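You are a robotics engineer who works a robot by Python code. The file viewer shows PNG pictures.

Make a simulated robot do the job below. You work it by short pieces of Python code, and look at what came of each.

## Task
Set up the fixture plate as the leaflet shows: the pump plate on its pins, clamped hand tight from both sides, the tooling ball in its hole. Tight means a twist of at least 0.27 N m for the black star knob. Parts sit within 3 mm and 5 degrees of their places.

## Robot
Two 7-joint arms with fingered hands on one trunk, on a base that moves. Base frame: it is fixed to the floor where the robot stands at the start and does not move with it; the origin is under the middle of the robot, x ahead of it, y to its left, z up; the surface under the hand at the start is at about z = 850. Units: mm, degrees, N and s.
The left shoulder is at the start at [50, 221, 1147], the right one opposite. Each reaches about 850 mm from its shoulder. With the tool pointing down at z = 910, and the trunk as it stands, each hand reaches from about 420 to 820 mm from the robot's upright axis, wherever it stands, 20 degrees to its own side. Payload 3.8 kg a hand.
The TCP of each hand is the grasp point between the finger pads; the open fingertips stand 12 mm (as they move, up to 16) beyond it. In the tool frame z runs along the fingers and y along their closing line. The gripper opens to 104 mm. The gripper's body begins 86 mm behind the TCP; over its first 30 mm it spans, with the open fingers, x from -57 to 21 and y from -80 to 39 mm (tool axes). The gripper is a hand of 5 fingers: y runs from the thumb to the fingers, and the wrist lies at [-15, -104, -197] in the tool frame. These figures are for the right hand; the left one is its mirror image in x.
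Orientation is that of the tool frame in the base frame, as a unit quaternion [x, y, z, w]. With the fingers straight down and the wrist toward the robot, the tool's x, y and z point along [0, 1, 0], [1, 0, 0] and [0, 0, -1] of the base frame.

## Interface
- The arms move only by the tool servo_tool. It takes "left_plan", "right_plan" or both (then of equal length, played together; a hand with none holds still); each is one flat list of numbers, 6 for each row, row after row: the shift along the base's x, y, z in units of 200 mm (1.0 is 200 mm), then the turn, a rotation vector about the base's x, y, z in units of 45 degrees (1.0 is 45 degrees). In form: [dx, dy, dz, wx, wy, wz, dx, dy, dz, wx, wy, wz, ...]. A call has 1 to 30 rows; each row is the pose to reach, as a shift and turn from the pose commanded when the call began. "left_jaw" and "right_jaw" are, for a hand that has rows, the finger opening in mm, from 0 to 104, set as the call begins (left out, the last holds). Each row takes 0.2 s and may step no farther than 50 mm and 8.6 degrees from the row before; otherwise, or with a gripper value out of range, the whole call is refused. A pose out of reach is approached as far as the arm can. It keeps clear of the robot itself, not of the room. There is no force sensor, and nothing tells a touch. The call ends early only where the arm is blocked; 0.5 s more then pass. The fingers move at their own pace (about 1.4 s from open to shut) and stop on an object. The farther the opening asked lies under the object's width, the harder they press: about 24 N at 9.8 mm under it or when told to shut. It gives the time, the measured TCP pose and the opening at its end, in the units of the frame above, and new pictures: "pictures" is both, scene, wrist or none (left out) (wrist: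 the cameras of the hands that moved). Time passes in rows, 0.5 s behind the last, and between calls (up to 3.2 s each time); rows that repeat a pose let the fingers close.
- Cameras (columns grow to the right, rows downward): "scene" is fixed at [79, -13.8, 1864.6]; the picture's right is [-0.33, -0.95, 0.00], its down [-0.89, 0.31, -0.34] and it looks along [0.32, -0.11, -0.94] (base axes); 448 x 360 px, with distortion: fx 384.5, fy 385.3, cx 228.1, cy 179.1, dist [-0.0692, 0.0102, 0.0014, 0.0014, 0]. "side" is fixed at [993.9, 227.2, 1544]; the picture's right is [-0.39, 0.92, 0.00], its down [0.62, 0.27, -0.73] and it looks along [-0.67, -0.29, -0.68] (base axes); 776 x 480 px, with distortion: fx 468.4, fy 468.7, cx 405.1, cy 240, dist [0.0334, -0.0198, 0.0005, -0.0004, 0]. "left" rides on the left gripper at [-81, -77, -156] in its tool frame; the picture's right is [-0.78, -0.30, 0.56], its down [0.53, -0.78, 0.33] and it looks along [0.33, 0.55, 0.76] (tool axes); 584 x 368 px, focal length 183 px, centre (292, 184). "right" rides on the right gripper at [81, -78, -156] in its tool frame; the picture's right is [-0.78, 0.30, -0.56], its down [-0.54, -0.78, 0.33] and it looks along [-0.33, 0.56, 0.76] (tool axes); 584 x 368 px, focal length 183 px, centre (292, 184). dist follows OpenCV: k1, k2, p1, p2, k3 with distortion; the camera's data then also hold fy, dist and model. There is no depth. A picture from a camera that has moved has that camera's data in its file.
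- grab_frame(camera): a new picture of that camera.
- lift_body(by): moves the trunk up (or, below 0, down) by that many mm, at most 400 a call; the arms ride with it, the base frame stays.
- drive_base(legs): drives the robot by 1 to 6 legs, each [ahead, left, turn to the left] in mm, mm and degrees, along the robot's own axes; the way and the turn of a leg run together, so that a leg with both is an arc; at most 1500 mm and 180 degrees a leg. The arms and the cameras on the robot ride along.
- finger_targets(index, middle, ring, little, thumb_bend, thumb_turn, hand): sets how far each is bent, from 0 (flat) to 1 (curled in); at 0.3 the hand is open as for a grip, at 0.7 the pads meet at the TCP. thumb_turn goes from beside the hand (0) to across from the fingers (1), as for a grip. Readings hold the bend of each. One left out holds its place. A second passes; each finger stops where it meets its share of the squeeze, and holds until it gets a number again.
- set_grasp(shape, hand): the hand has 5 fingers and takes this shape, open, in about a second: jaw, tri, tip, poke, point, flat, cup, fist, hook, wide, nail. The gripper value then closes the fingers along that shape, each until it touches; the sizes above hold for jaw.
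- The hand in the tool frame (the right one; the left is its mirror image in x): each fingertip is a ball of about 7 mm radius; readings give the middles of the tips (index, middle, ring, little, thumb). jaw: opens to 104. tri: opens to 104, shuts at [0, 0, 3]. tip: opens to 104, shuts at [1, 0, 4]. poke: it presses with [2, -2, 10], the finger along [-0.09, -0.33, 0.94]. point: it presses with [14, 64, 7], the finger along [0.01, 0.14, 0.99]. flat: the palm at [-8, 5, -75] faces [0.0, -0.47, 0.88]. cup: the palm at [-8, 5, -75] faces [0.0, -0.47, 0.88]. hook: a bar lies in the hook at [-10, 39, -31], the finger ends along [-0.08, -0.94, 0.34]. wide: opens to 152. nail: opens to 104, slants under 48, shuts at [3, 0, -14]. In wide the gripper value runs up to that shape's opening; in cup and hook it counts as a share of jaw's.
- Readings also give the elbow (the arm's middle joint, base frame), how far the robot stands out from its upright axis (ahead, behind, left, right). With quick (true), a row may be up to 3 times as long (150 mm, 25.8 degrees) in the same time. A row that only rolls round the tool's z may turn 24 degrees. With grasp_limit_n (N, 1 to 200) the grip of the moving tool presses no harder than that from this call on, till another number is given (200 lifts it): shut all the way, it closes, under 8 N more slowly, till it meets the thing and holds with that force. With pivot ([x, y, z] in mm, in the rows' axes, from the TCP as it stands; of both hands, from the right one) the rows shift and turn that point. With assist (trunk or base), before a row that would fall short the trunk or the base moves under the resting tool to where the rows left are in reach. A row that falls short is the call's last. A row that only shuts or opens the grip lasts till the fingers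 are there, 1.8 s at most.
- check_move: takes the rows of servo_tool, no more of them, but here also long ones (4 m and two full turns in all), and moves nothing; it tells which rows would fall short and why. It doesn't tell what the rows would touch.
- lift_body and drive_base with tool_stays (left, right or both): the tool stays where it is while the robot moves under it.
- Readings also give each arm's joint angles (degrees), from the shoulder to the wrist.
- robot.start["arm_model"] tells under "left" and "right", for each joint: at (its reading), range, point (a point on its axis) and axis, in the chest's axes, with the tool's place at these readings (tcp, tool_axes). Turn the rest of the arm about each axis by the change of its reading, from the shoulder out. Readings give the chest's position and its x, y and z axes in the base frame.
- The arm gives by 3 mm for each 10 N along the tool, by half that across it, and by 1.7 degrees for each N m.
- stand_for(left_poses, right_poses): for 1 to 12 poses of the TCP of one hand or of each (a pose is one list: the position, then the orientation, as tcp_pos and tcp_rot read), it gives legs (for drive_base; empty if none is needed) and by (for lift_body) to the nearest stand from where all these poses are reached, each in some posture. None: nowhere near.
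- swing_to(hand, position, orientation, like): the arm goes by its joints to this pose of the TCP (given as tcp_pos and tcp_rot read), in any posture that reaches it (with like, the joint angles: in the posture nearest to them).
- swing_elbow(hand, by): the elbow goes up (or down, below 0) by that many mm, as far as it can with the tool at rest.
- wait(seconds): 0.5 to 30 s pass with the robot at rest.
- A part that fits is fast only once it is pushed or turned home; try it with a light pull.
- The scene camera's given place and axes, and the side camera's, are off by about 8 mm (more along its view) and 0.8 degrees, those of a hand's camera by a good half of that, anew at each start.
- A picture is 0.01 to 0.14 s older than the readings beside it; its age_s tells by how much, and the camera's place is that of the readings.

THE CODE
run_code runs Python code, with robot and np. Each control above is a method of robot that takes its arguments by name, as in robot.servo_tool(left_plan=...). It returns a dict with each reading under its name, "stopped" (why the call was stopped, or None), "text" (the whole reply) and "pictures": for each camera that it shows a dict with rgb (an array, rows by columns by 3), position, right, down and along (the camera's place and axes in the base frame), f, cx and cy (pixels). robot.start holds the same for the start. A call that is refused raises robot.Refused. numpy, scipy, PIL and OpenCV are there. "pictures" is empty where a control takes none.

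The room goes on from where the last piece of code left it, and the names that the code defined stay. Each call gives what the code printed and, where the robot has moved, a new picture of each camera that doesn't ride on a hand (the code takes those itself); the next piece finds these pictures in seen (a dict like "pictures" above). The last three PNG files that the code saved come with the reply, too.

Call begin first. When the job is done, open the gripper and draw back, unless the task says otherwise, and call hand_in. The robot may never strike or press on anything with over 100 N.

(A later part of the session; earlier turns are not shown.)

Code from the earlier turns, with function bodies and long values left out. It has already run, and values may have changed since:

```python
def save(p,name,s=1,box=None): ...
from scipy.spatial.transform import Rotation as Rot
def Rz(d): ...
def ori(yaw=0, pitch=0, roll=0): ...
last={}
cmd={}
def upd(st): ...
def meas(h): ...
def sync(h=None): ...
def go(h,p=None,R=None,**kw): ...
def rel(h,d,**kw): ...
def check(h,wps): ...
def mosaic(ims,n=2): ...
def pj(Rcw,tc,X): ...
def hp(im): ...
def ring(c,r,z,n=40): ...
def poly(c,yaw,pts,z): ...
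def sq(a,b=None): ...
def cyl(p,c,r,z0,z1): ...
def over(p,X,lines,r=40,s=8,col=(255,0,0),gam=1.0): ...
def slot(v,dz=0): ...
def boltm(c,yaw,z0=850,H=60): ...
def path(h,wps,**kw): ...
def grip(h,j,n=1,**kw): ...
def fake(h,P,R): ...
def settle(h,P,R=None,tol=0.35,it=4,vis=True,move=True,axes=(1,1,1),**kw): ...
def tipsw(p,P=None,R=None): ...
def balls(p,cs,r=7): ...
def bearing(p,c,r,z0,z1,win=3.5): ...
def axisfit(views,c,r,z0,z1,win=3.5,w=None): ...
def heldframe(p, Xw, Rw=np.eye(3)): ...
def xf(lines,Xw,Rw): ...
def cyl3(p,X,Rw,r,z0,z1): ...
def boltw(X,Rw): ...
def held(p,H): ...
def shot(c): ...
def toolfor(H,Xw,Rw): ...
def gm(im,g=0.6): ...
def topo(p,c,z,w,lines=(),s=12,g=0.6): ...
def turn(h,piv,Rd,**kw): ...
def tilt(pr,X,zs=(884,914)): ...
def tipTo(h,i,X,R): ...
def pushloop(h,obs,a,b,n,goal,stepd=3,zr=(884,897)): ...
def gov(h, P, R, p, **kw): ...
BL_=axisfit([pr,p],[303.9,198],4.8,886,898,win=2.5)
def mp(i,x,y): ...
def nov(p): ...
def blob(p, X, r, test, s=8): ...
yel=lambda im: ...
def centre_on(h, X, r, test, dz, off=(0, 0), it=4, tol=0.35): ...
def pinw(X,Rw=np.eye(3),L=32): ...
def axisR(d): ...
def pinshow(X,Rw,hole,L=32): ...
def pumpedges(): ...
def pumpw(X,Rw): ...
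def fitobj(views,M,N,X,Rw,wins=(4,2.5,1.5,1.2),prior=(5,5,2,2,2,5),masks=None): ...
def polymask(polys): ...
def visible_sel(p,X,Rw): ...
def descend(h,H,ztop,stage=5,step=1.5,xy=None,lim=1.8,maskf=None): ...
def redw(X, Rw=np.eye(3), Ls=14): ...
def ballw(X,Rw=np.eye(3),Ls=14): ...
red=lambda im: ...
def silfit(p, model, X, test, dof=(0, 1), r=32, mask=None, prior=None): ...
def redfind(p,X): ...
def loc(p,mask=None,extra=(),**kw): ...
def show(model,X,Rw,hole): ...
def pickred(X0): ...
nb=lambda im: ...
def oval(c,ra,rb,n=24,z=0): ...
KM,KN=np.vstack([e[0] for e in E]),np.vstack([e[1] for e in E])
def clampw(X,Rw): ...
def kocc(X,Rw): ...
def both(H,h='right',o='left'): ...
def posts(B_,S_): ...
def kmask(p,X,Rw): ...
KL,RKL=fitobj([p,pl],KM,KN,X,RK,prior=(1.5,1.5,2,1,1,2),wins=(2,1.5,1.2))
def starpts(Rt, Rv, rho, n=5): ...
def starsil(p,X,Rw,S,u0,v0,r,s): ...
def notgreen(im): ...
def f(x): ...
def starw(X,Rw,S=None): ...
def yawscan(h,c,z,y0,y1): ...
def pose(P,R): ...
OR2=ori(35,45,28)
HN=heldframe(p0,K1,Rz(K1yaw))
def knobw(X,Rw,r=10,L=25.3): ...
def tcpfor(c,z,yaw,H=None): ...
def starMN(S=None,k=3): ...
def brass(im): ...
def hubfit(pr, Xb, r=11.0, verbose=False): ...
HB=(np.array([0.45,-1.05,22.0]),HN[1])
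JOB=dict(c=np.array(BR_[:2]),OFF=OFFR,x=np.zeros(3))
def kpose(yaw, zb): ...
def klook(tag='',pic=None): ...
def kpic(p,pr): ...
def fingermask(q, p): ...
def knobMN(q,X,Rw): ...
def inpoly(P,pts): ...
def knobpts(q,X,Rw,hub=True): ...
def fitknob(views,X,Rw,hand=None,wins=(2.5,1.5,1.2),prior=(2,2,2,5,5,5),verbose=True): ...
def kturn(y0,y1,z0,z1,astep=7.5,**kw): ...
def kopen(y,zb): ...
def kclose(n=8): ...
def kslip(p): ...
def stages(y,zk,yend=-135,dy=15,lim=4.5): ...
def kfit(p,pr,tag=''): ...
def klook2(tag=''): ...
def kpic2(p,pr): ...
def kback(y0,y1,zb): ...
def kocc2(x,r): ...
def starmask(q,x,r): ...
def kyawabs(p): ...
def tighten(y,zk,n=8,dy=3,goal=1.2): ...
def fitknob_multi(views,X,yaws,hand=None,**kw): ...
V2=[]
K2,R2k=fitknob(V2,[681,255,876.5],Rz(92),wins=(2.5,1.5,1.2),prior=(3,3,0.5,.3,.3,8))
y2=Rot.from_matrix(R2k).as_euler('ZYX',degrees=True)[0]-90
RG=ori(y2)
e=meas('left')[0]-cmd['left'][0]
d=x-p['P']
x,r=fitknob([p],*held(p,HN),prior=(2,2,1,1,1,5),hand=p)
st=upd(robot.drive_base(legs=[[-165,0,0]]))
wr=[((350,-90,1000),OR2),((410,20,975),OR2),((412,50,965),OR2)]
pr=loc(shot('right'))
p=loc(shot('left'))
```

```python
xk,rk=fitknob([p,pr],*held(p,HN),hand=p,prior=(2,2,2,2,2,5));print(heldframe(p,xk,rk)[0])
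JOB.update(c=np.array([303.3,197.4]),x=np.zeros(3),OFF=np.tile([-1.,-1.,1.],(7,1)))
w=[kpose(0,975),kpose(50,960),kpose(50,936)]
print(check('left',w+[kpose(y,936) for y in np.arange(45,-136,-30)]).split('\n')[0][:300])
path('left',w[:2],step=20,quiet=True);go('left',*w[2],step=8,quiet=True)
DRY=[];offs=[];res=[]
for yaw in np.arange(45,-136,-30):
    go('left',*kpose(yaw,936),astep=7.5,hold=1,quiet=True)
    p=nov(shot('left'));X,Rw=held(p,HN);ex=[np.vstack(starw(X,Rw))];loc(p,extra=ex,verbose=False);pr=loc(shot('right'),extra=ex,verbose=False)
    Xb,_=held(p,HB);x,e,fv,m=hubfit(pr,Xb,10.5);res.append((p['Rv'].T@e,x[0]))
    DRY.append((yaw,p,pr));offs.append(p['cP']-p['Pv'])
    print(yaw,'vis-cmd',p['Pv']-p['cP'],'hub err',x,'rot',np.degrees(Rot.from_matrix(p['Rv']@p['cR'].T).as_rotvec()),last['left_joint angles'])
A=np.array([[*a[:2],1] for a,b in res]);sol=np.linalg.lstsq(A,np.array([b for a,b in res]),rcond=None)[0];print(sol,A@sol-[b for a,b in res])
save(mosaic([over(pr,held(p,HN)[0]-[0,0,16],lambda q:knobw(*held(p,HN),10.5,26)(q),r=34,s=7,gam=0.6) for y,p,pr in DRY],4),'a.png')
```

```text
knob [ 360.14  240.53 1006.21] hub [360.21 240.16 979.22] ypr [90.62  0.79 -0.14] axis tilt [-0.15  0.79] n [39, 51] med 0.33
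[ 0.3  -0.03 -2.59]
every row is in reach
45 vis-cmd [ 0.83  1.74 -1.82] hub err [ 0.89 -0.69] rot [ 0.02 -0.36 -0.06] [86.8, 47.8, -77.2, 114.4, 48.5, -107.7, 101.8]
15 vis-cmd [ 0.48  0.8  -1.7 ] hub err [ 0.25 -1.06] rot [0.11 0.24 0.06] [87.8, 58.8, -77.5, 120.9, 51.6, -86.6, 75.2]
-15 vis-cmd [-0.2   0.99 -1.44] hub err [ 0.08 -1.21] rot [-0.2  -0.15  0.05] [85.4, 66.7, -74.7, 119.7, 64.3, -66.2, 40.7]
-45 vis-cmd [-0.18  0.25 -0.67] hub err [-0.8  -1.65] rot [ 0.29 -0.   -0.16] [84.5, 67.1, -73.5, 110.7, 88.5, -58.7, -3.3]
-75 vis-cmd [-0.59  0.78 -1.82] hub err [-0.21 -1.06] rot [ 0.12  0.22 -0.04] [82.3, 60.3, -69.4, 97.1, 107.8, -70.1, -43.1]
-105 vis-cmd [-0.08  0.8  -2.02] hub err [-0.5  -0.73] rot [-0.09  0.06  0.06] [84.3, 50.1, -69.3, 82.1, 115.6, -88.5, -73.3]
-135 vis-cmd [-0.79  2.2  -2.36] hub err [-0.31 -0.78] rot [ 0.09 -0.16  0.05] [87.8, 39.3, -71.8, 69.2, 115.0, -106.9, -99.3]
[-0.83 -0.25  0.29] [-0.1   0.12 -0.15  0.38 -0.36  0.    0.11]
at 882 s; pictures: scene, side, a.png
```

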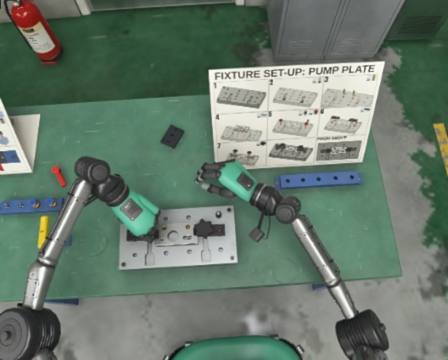

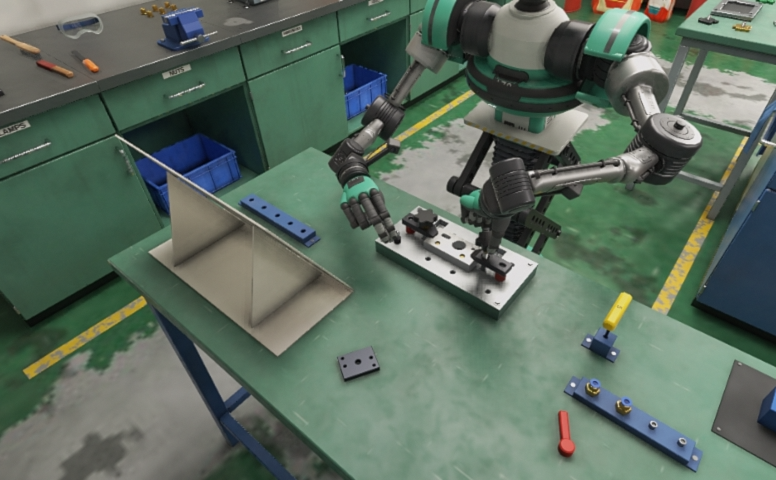

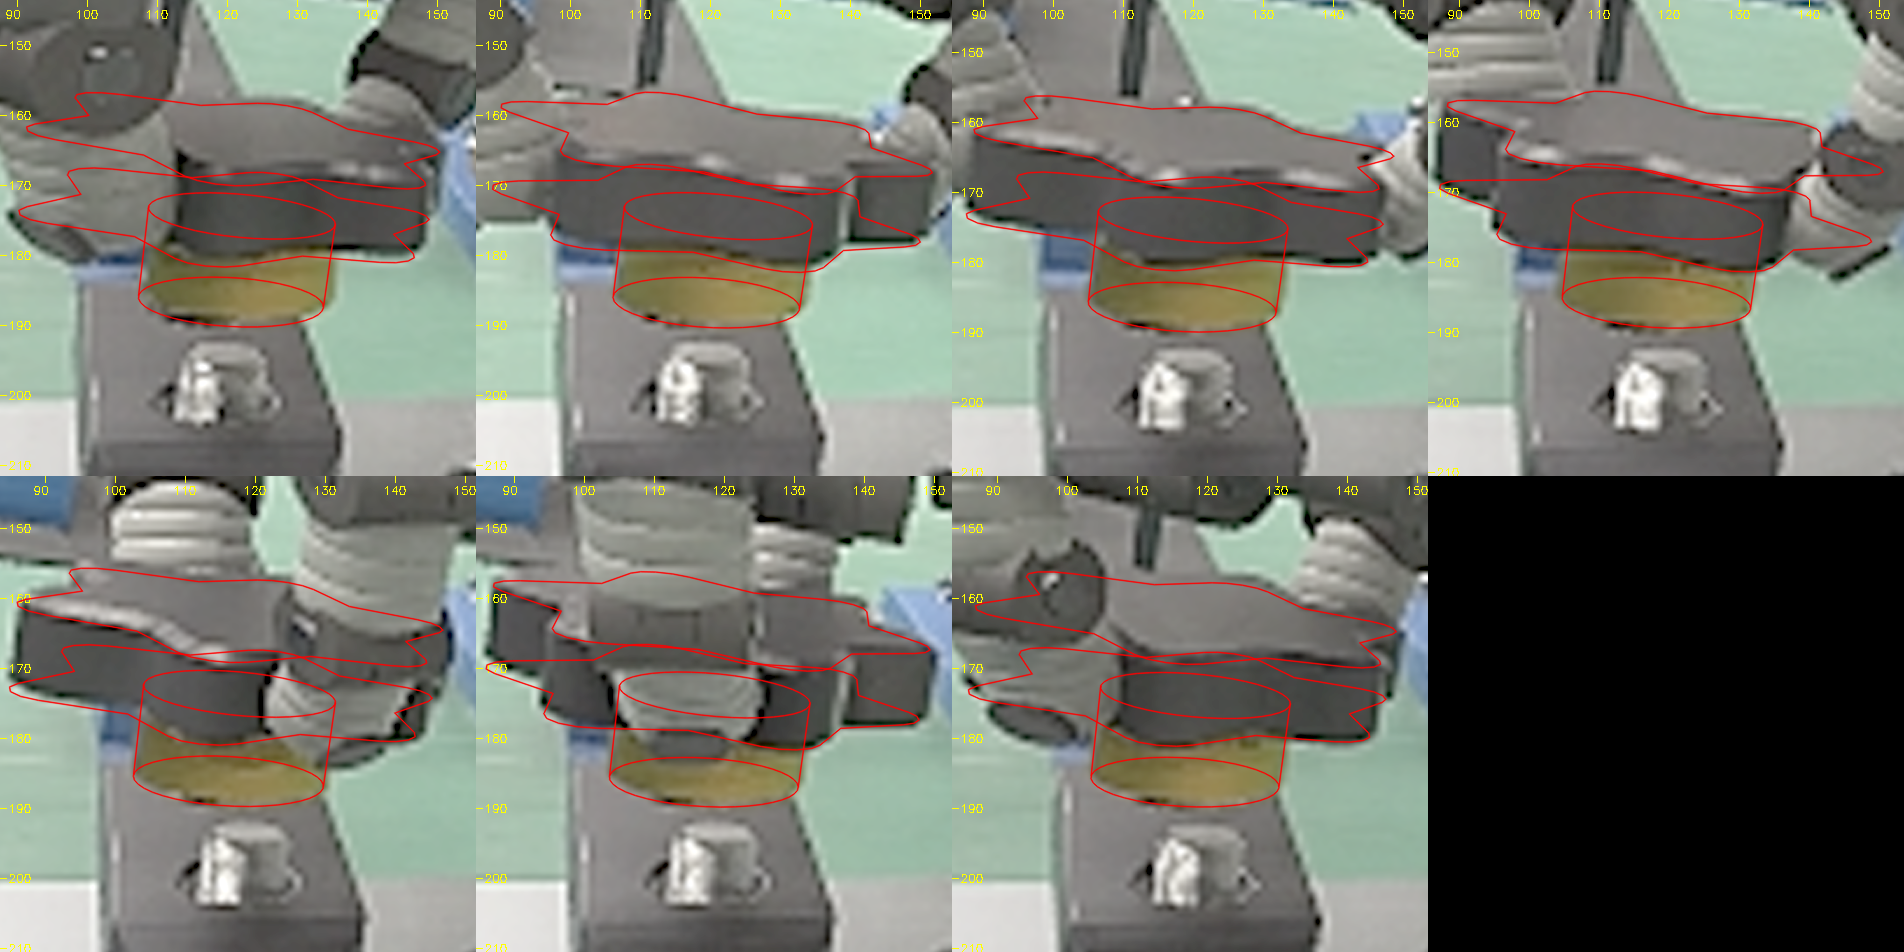

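```python
HB=(np.array([-0.2,-1.15,22.0]),HN[1])
JOB['OFF']=np.array([(0.7,-1.9,2.2),(0.4,-1.0,2.0),(0.45,-0.6,1.6),(0.25,-0.45,1.1),(0.05,-0.8,1.4),(-0.45,-1.0,1.7),(-0.8,-1.5,1.8)])-[0.15,0,0]
go('left',*kpose(-135,936),quiet=True);kturn(-135,51,936,936,astep=12)
path('left',[kpose(48,932),kpose(45,930.5)],step=3,hold=1,quiet=True)
for i in range(3):
    p,pr=klook('hover')
    e=np.array([JOB['c'][0]-(p['Xb'][0]+pr['Xo'][0])/2,JOB['c'][1]-p['Xb'][1],0]);print('  e',e)
    if np.linalg.norm(e)<0.45: break
    JOB['x']=JOB['x']+e*0.7;go('left',*kpose(45,930.5-0.5*(i+1)),hold=2,quiet=True)
print(JOB['x']);save(kpic(p,pr),'a.png')
```

```text
hover hub(left) [302.83 197.27 930.37] hub(obs) a 303.21 z 928.81 lag [ 0.42  1.3  -1.93] rot [ 0.2  -0.16  0.19] tips [  0.3  21.7   4.2  -0.7 -24.2   3. ]
  e [0.28 0.13 0.  ]
[0. 0. 0.]
at 887 s; pictures: scene, side, a.png
```

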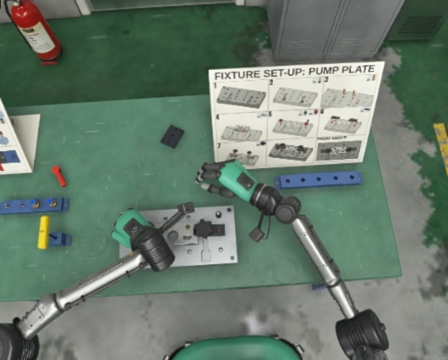

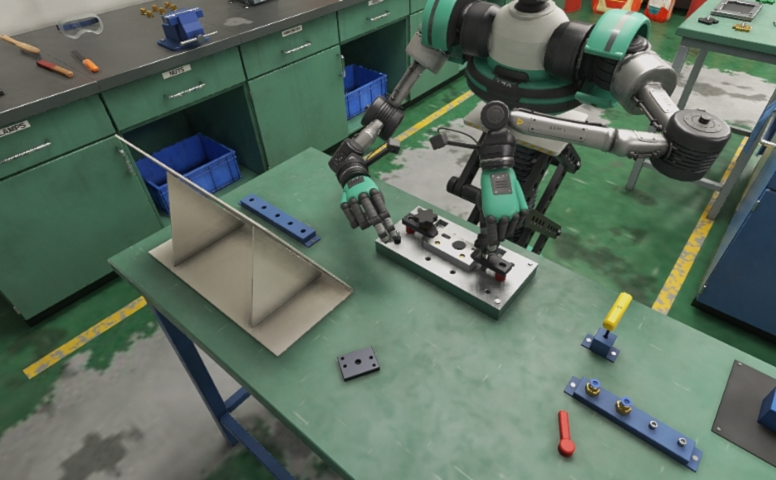

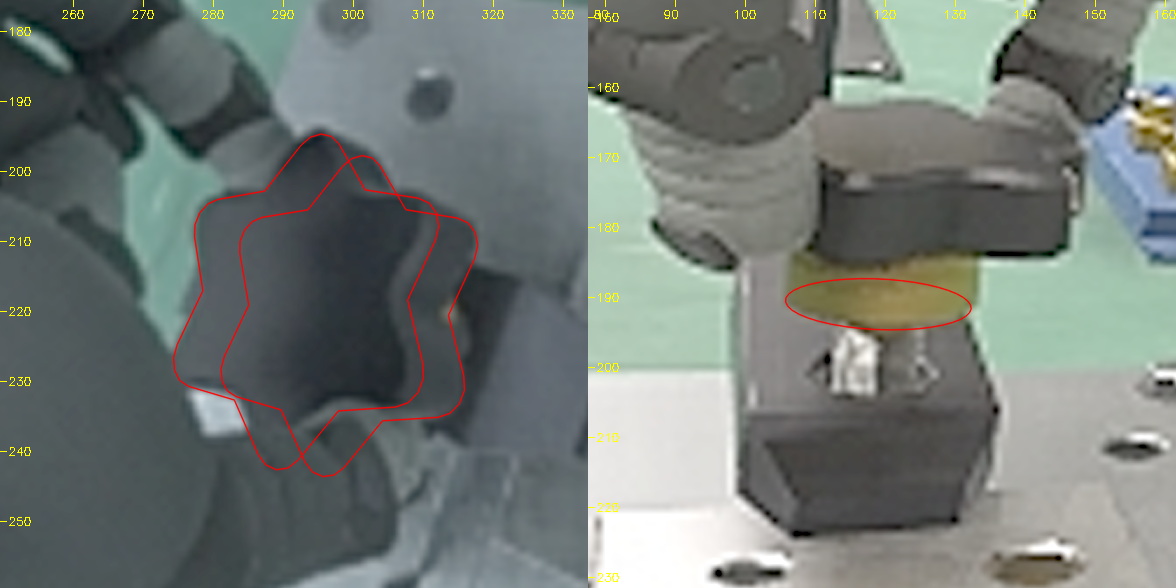

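```python
JOB['x']=np.array([0.1,0.05,0])
for zb in (928.8,927.4,926.2,925,923.8,922.7,921.7):
    go('left',*kpose(45,zb),step=0.8,hold=1,quiet=True)
    p,pr=klook('zb %.1f'%zb)
    if pr['Xo'][2]-zb>0.7: print('held up');break
kfit(p,pr)
save(kpic(p,pr),'a.png')
```

```text
zb 928.8 hub(left) [303.47 197.41 928.97] hub(obs) a 303.69 z 927.80 lag [ 0.96  1.42 -1.63] rot [ 0.11 -0.13  0.27] tips [  0.3  21.7   4.2   0.9 -24.6   3.3]
zb 927.4 hub(left) [302.7  197.51 927.01] hub(obs) a 302.78 z 925.98 lag [ 0.19  1.53 -2.18] rot [ 0.09 -0.14  0.27] tips [  0.3  21.7   4.2   0.9 -24.6   3.3]
zb 926.2 hub(left) [303.24 197.64 925.91] hub(obs) a 303.23 z 924.47 lag [ 0.74  1.64 -2.09] rot [ 0.14 -0.14  0.27] tips [  0.3  21.7   4.2   0.9 -24.6   3.3]
zb 925.0 hub(left) [303.85 197.93 924.12] hub(obs) a 303.25 z 923.00 lag [ 1.35  1.95 -2.67] rot [ 0.09 -0.12  0.27] tips [ -1.8  21.2   3.6   0.9 -24.6   3.3]
zb 923.8 hub(left) [303.17 197.81 924.2 ] hub(obs) a 303.06 z 923.10 lag [ 0.65  1.77 -1.39] rot [ 0.25 -0.17  0.28] tips [ -1.8  21.2   3.6  -0.7 -24.4   2.3]
zb 922.7 hub(left) [303.46 197.72 923.91] hub(obs) a 303.15 z 922.55 lag [ 0.94  1.68 -0.58] rot [ 0.24 -0.18  0.29] tips [ -1.8  21.2   3.6  -0.7 -24.4   2.3]
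zb 921.7 hub(left) [303.5  197.73 923.88] hub(obs) a 303.15 z 922.73 lag [0.98 1.69 0.39] rot [ 0.24 -0.17  0.29] tips [ -1.8  21.2   3.6  -0.7 -24.4   2.3]
held up
 top [303.6  197.31 949.54] slip -0.1 hand lag 0.29 in hand [-0.54 -1.25 -3.66] tips [ -1.8  21.2   3.6  -0.7 -24.4   2.3]
at 893 s; pictures: scene, side, a.png
```

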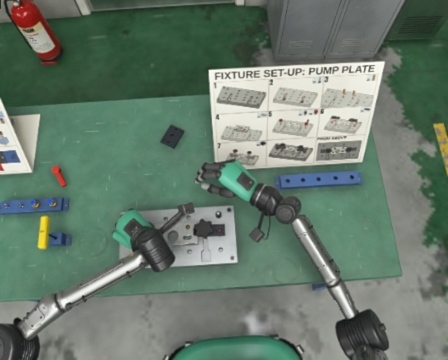

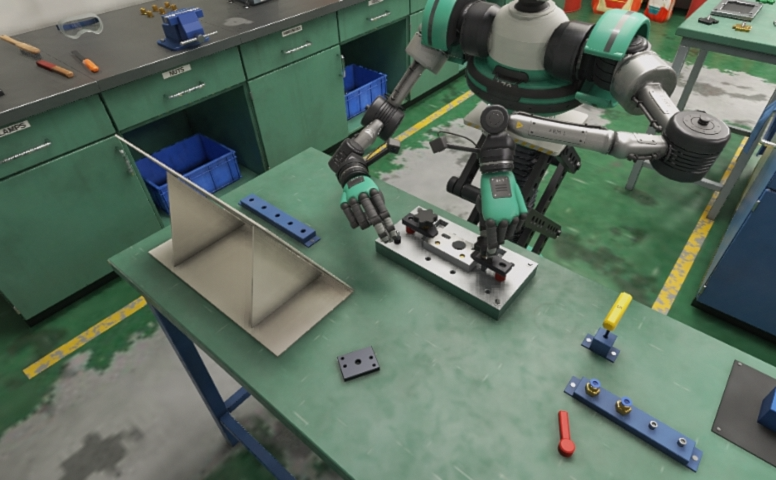

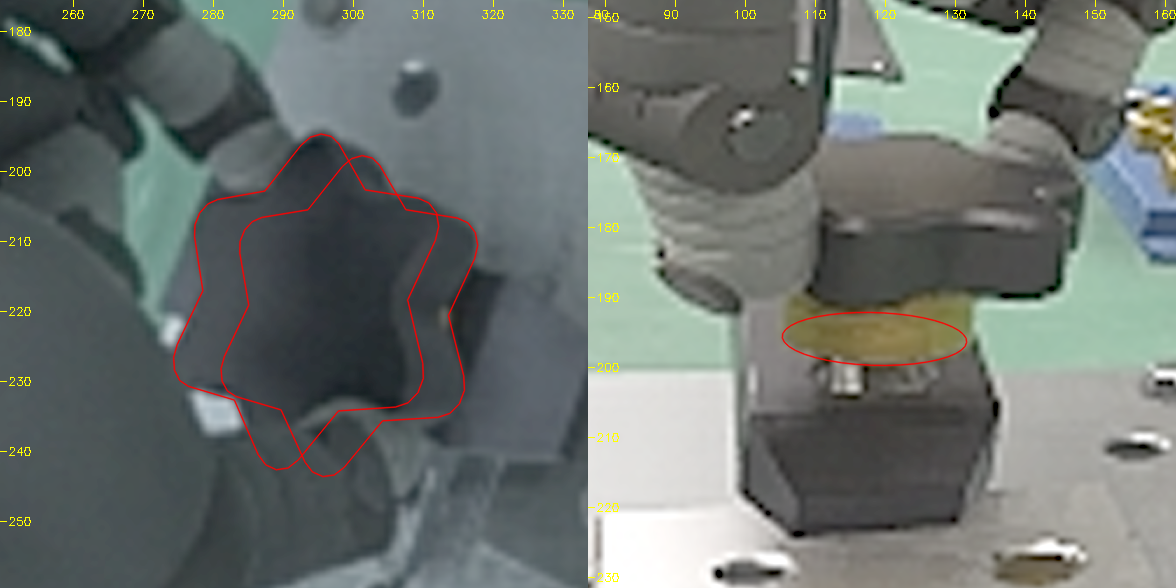

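```python
y=45;zb=921.9;ims=[]
while y>-135:
    kturn(y,y-45,zb,zb-0.19,hold=1);y-=45;zb-=0.19
    p,pr=klook2('yaw %d zb %.1f'%(y,zb));ims.append(kpic2(p,pr))
    if abs(p['slip'])>5 or np.linalg.norm(p['kx'][:2]-JOB['c'])>2.5: print('check');break
save(mosaic(ims,2),'a.png',0.8)
```

```text
yaw 0 zb 921.7 top [303.36 196.95 949.41] slip 2.2 hand lag 0.17 in hand [-0.93 -0.97 -3.87] tips [  0.2  21.2   4.2  -0.7 -24.4   2.3]
yaw -45 zb 921.5 top [303.17 196.97 949.13] slip 1.8 hand lag -0.08 in hand [-0.72 -0.82 -3.92] tips [  0.2  21.2   4.2  -0.7 -23.8   2.9]
yaw -90 zb 921.3 top [302.96 197.56 948.9 ] slip 1.6 hand lag 0.42 in hand [-0.54 -0.8  -4.01] tips [ -0.8  21.9   3.4   0.5 -22.1   3.3]
yaw -135 zb 921.1 top [303.2  197.37 948.73] slip 2.4 hand lag 0.34 in hand [-0.43 -1.37 -4.19] tips [  0.6  21.5   4.4   0.5 -22.1   3.3]
at 899 s; pictures: scene, side, a.png
```

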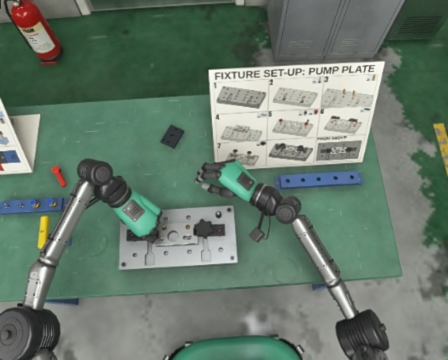

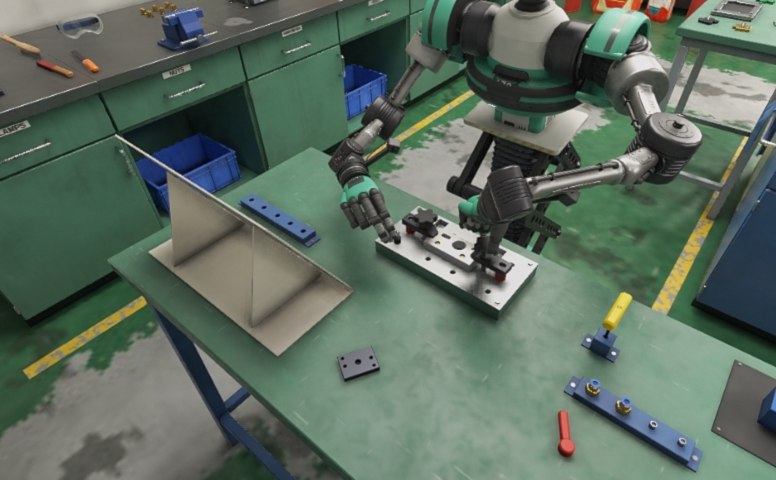

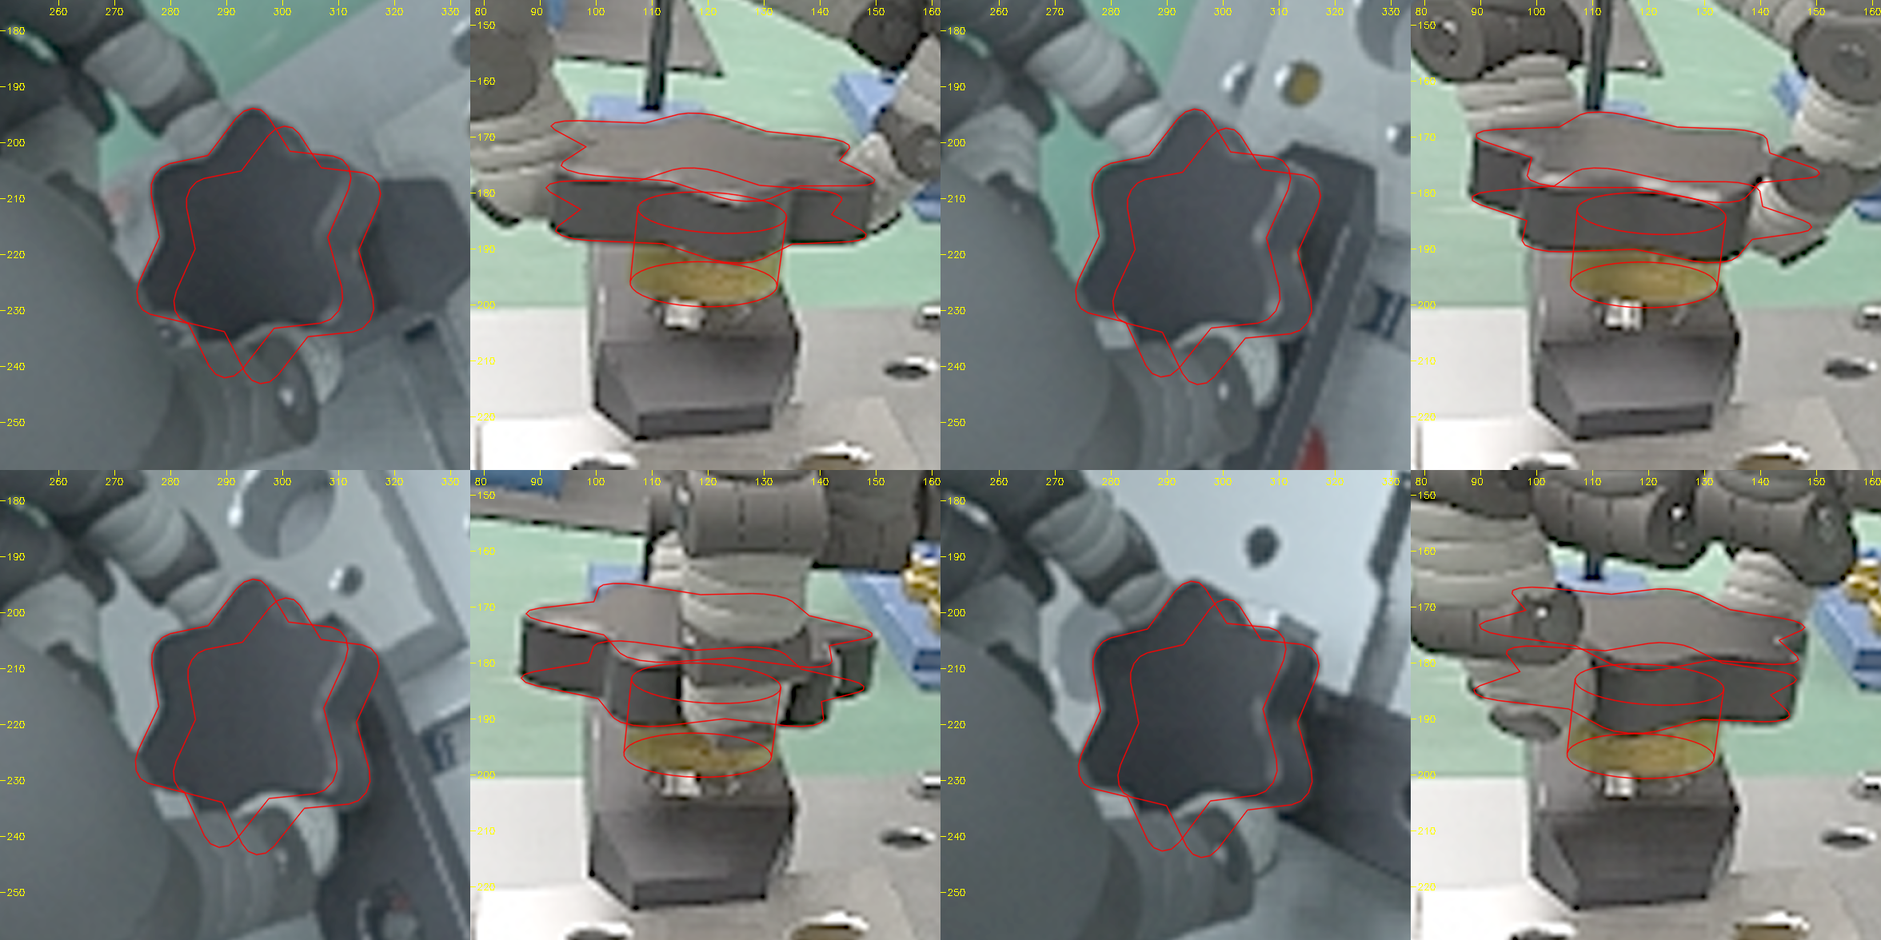

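```python
zk=948.73-25.4;JOB['x']=np.array([0.1,0.1,0])
kopen(-135,922.6);p,pr=klook2('open')
def strokes(n):
    global zk,p,pr
    ims=[]
    for k in range(n):
        kback(-135,45,zk);kclose(8)
        kturn(45,-135,zk-0.1,zk-0.85,astep=10,hold=1);zk-=0.75
        p,pr=klook2('turned');ims.append(kpic2(p,pr))
        kopen(-135,zk);p,pr=klook2('open')
        if abs(p['slip'])>6: print('seated?');break
    print(last['left_joint angles'],last['left_elbow']);return ims
save(mosaic(strokes(3),1),'a.png',0.8)
```

```text
open top [303.58 198.33 948.6 ] slip 2.7 hand lag 0.30 in hand [-0.82 -2.08 -3.69] tips [ -0.7  35.5   3.8  -0.5 -36.5   3.2]
turned top [303.71 196.99 948.22] slip 0.5 hand lag 0.24 in hand [ 0.31 -0.57 -3.53] tips [ -1.1  22.2   3.6   1.  -23.9   2.4]
open top [303.61 198.36 947.88] slip 1.0 hand lag 0.18 in hand [-0.84 -1.87 -3.25] tips [  0.2  36.    2.5  -1.3 -37.1   3.2]
turned top [303.85 196.75 947.21] slip 1.0 hand lag 0.27 in hand [ 0.29 -0.71 -4.2 ] tips [  0.1  22.    3.7  -0.2 -24.6   3.3]
open top [303.58 198.31 947.13] slip 1.1 hand lag 0.26 in hand [-1.42 -1.48 -4.41] tips [  0.5  36.1   4.    0.7 -37.2   3. ]
turned top [303.63 196.88 946.63] slip 0.9 hand lag 0.15 in hand [ 0.61 -0.19 -4.21] tips [ -0.4  23.6   4.5   1.9 -24.2   3.2]
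open top [303.41 198.33 946.39] slip 1.5 hand lag 0.04 in hand [-0.26 -1.38 -2.78] tips [ -0.3  36.3   4.   -0.4 -37.3   2.7]
[90.8, 39.6, -79.3, 68.1, 118.9, -103.4, -102.1] [183.2, 347.7, 1126.2]
at 947 s; pictures: scene, side, a.png
```

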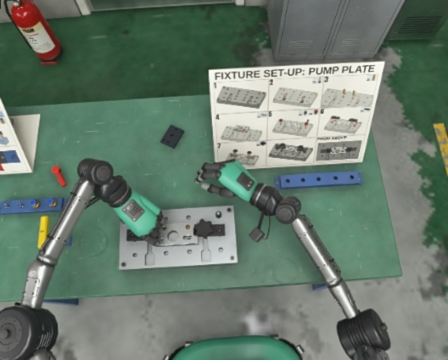

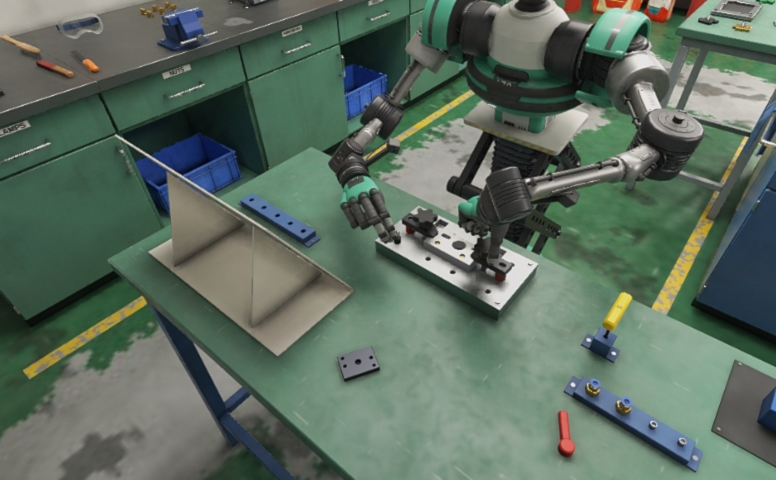

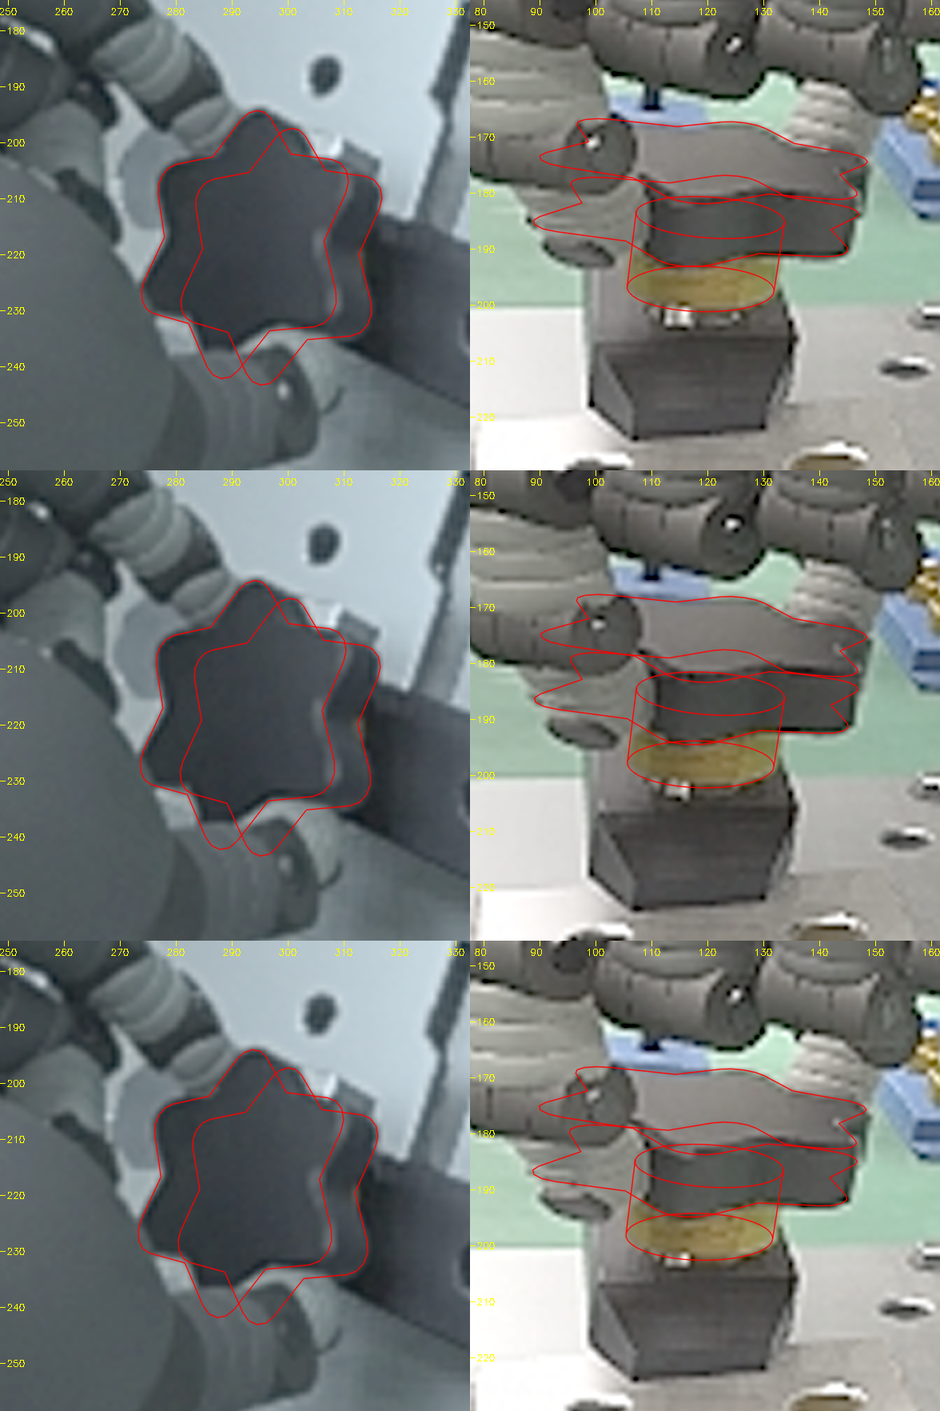

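```python
JOB['c']=np.array([303.55,198.0]);zk+=0.3
save(mosaic(strokes(3),1),'a.png',0.8)
```

```text
turned top [302.98 197.1  945.85] slip 1.0 hand lag 0.28 in hand [ 0.67  0.1  -3.02] tips [ -0.8  23.2   4.1   0.6 -23.3   3.2]
open top [303.6  198.28 945.61] slip 2.0 hand lag 0.34 in hand [ 0.38 -1.53 -2.27] tips [ -0.7  35.2   4.3  -0.5 -36.7   2.8]
turned top [302.54 196.66 945.33] slip 1.4 hand lag 0.13 in hand [-0.03 -0.05 -3.42] tips [  1.   23.5   3.8   0.5 -24.9   2.5]
open top [303.56 198.29 944.93] slip 1.7 hand lag 0.13 in hand [-0.69 -1.48 -2.34] tips [  0.1  36.3   4.3   0.1 -37.1   3.1]
turned top [304.27 197.22 944.58] slip 1.5 hand lag 0.15 in hand [ 0.87 -0.71 -3.8 ] tips [ -0.4  24.    3.9   1.1 -24.1   3. ]
open top [303.61 198.19 944.17] slip 1.6 hand lag 0.14 in hand [-0.46 -1.44 -1.88] tips [ -1.1  35.8   4.4   0.1 -36.9   3.6]
[93.0, 39.8, -83.1, 68.1, 121.0, -101.9, -102.8] [184.0, 349.0, 1131.8]
at 991 s; pictures: scene, side, a.png
```

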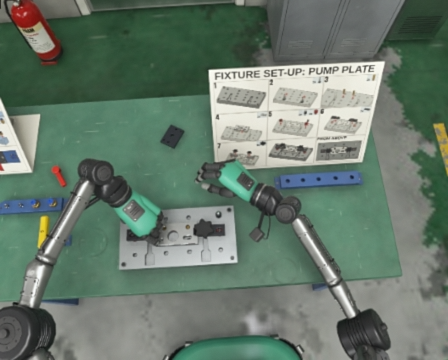

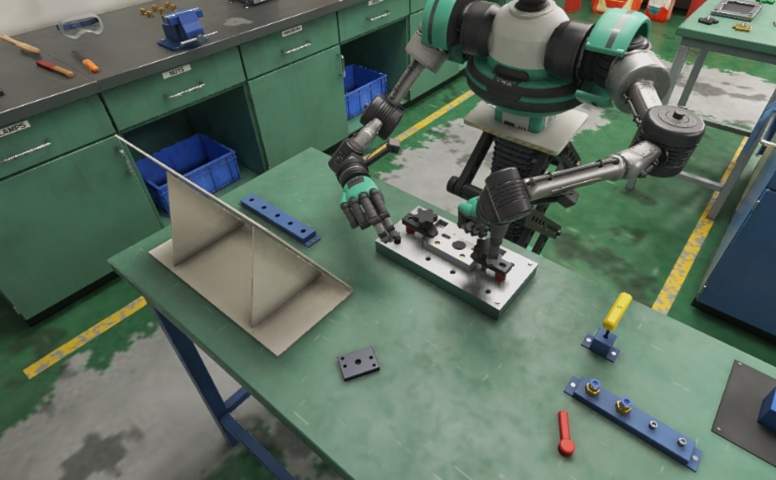

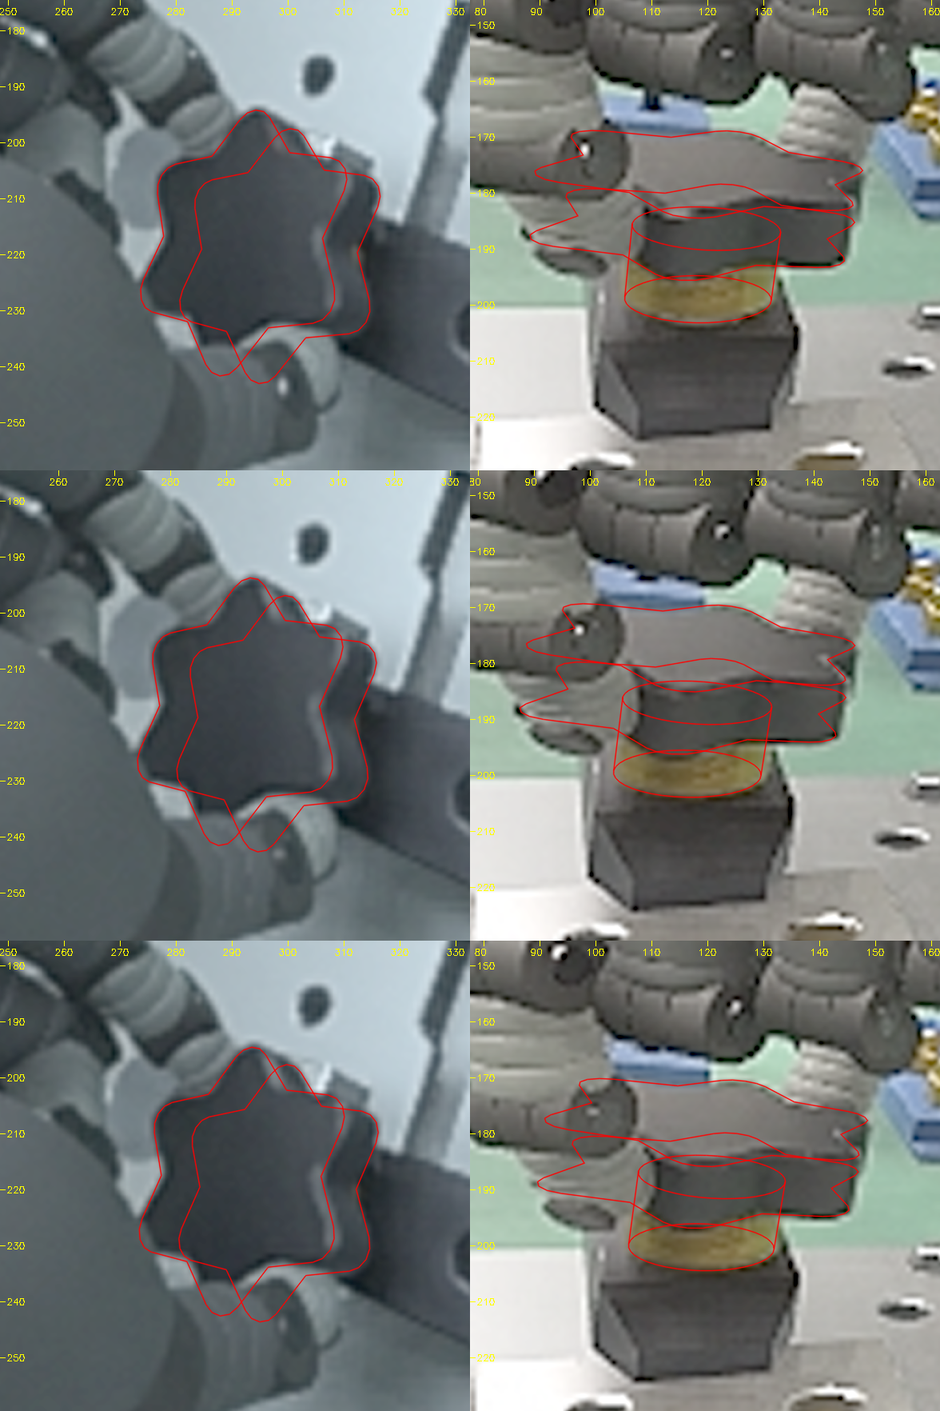

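```python
zk-=0.3
kback(-135,45,zk);kclose(8)
y=45;hit=False
while y>-135:
    kturn(y,y-15,zk-0.1,zk-0.16,astep=5,hold=1);y-=15;zk-=0.0625
    p,pr=klook2('yaw %d'%y)
    if p['slip']>5.5: hit=True;break
print(y,zk,hit)
Xc,Rc2=fitobj([p,pr],KM,KN,KL,RKL,wins=(2,1.5,1.2),prior=(2,2,1,.5,.5,4),masks=[starmask(q,p['kx'],p['kr']) for q in (p,pr)])
save(kpic2(p,pr),'a.png')
```

```text
yaw 30 top [304.9  197.05 944.46] slip 2.7 hand lag 0.08 in hand [-0.58  0.17 -4.44] tips [  0.   23.8   4.6  -0.8 -26.    3.2]
yaw 15 top [305.11 197.95 944.34] slip 1.9 hand lag 0.12 in hand [-0.34  0.11 -3.77] tips [  0.   22.9   4.6   0.1 -24.3   2.9]
yaw 0 top [305.08 197.8  944.44] slip 2.0 hand lag 0.25 in hand [ 0.1  -0.12 -4.36] tips [  0.   22.9   4.6   0.1 -25.1   2.9]
yaw -15 top [305.07 197.14 944.54] slip 2.2 hand lag 0.27 in hand [-0.15  0.06 -4.31] tips [  0.   22.9   4.6   0.1 -25.1   2.9]
yaw -30 top [304.65 197.08 944.11] slip 2.2 hand lag 0.18 in hand [ 0.04  0.2  -4.19] tips [  0.   22.9   4.6   0.1 -25.1   2.9]
yaw -45 top [304.7  197.08 944.21] slip 1.1 hand lag 0.09 in hand [-0.09  0.16 -4.09] tips [  0.   22.9   4.6   0.1 -25.1   2.9]
yaw -60 top [304.36 197.14 944.57] slip 2.8 hand lag 0.13 in hand [-0.15  0.16 -4.03] tips [  0.   22.9   4.6   0.1 -25.1   2.9]
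yaw -75 top [304.37 197.42 944.22] slip 2.1 hand lag 0.17 in hand [ 0.01 -0.17 -4.5 ] tips [  0.   22.9   4.6   0.1 -25.1   2.9]
yaw -90 top [303.4  197.05 943.87] slip 1.3 hand lag 0.36 in hand [-0.24 -0.06 -4.29] tips [ -1.7  23.    4.1  -0.2 -23.5   2.8]
yaw -105 top [303.51 197.32 943.9 ] slip 1.8 hand lag 0.03 in hand [ 0.11  0.03 -4.25] tips [  0.4  23.3   4.2  -0.2 -23.5   2.8]
yaw -120 top [303.35 197.45 944.01] slip 3.7 hand lag 0.19 in hand [-0.21 -0.3  -3.81] tips [  0.4  23.3   4.2  -0.8 -23.8   3. ]
yaw -135 top [302.71 197.54 944.01] slip 7.0 hand lag 0.75 in hand [-0.55 -0.27 -3.66] tips [  0.4  23.3   4.2  -2.6 -24.2   2.7]
-135 918.08 True
fit [303.75 197.19 916.18] ypr [-0.32  0.28  0.21] n [72, 8] med 0.25
at 1015 s; pictures: scene, side, a.png
```

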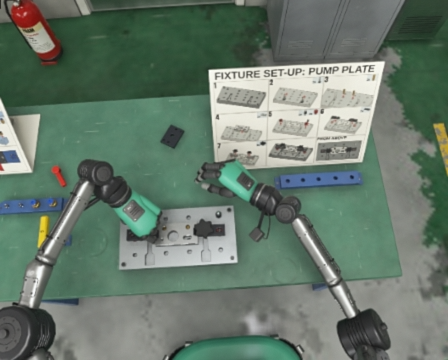

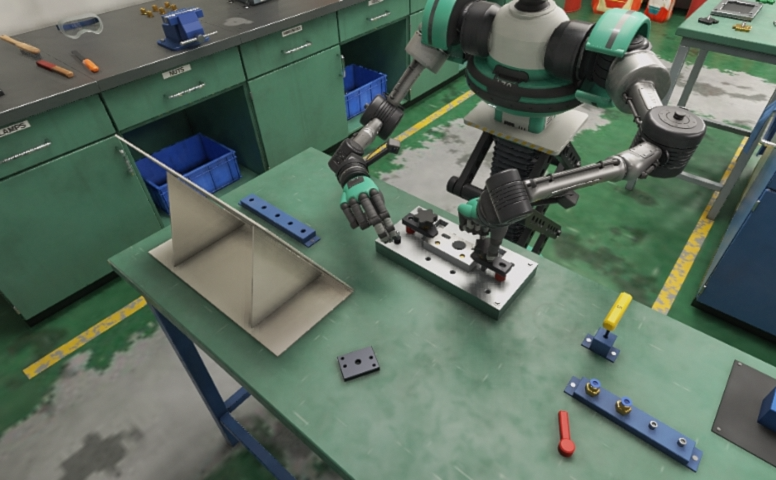

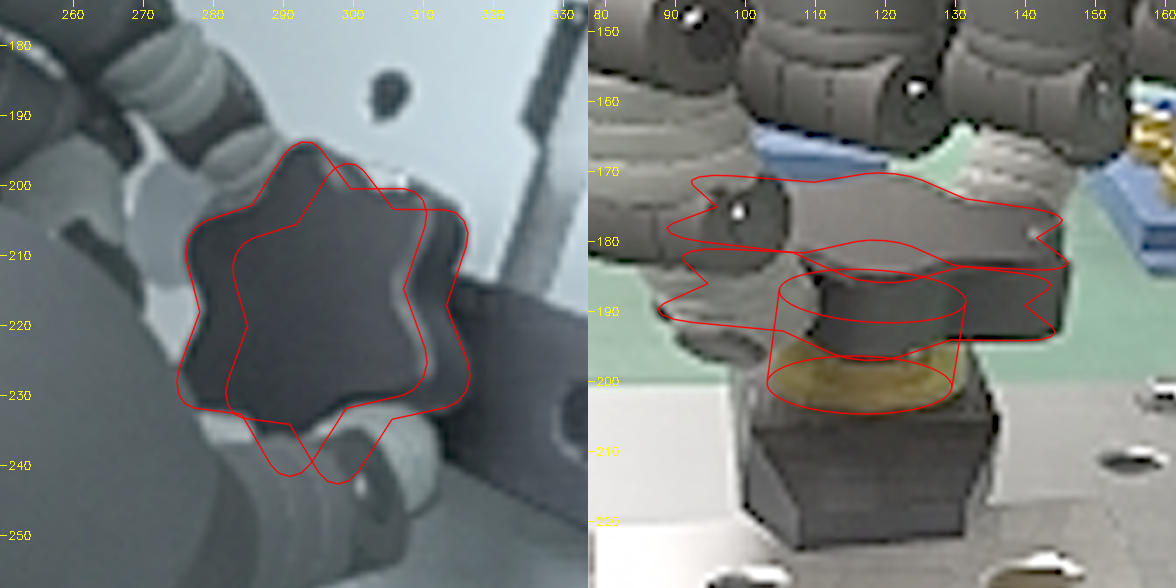

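```python
kopen(-135,zk);p,pr=klook2('open')
x,r=fitknob([p,pr],p['kx'],p['kr'],hand=p,prior=(3,3,2,3,3,8));ky=Rot.from_matrix(r).as_euler('ZYX',degrees=True)[0];print(ky)
y=(ky-90+30)%60-30;print('grip yaw',y)
JOB['c']=np.array([303.5,197.9]);JOB['x']=np.zeros(3);zk=918.5
go('left',*kpose(-135,zk),quiet=True);kturn(-135,y+10,zk,zk,astep=12)
for yy in (y+5,y):
    go('left',*kpose(yy,zk),astep=2.5,hold=2,quiet=True);p,pr=klook2('free yaw %.1f'%yy)
print(last['left_joint angles'])
save(kpic2(p,pr),'a.png')
```

```text
open top [303.17 198.17 943.51] slip 10.2 hand lag 0.27 in hand [-0.23 -1.27 -2.78] tips [  0.5  36.4   4.2  -0.1 -36.7   3.5]
knob [303.16 198.11 943.5 ] hub [303.17 199.02 916.52] ypr [-34.33   1.07   1.61] axis tilt [-0.02 -1.93] n [44, 76] med 0.36
-34.326656416750495
grip yaw -4.326656416750495
free yaw 0.7 top [302.9  197.22 943.76] slip -4.7 hand lag 0.03 in hand [-0.64 -1.26 -3.67] tips [  0.5  36.4   4.2  -0.1 -36.7   3.5]
free yaw -4.3 top [302.88 197.16 943.76] slip -0.0 hand lag 0.25 in hand [-1.09 -1.74 -3.49] tips [  0.5  36.4   4.2  -0.1 -36.7   3.5]
[98.5, 65.0, -92.7, 120.5, 58.4, -66.3, 58.2]
at 1025 s; pictures: scene, side, a.png
```

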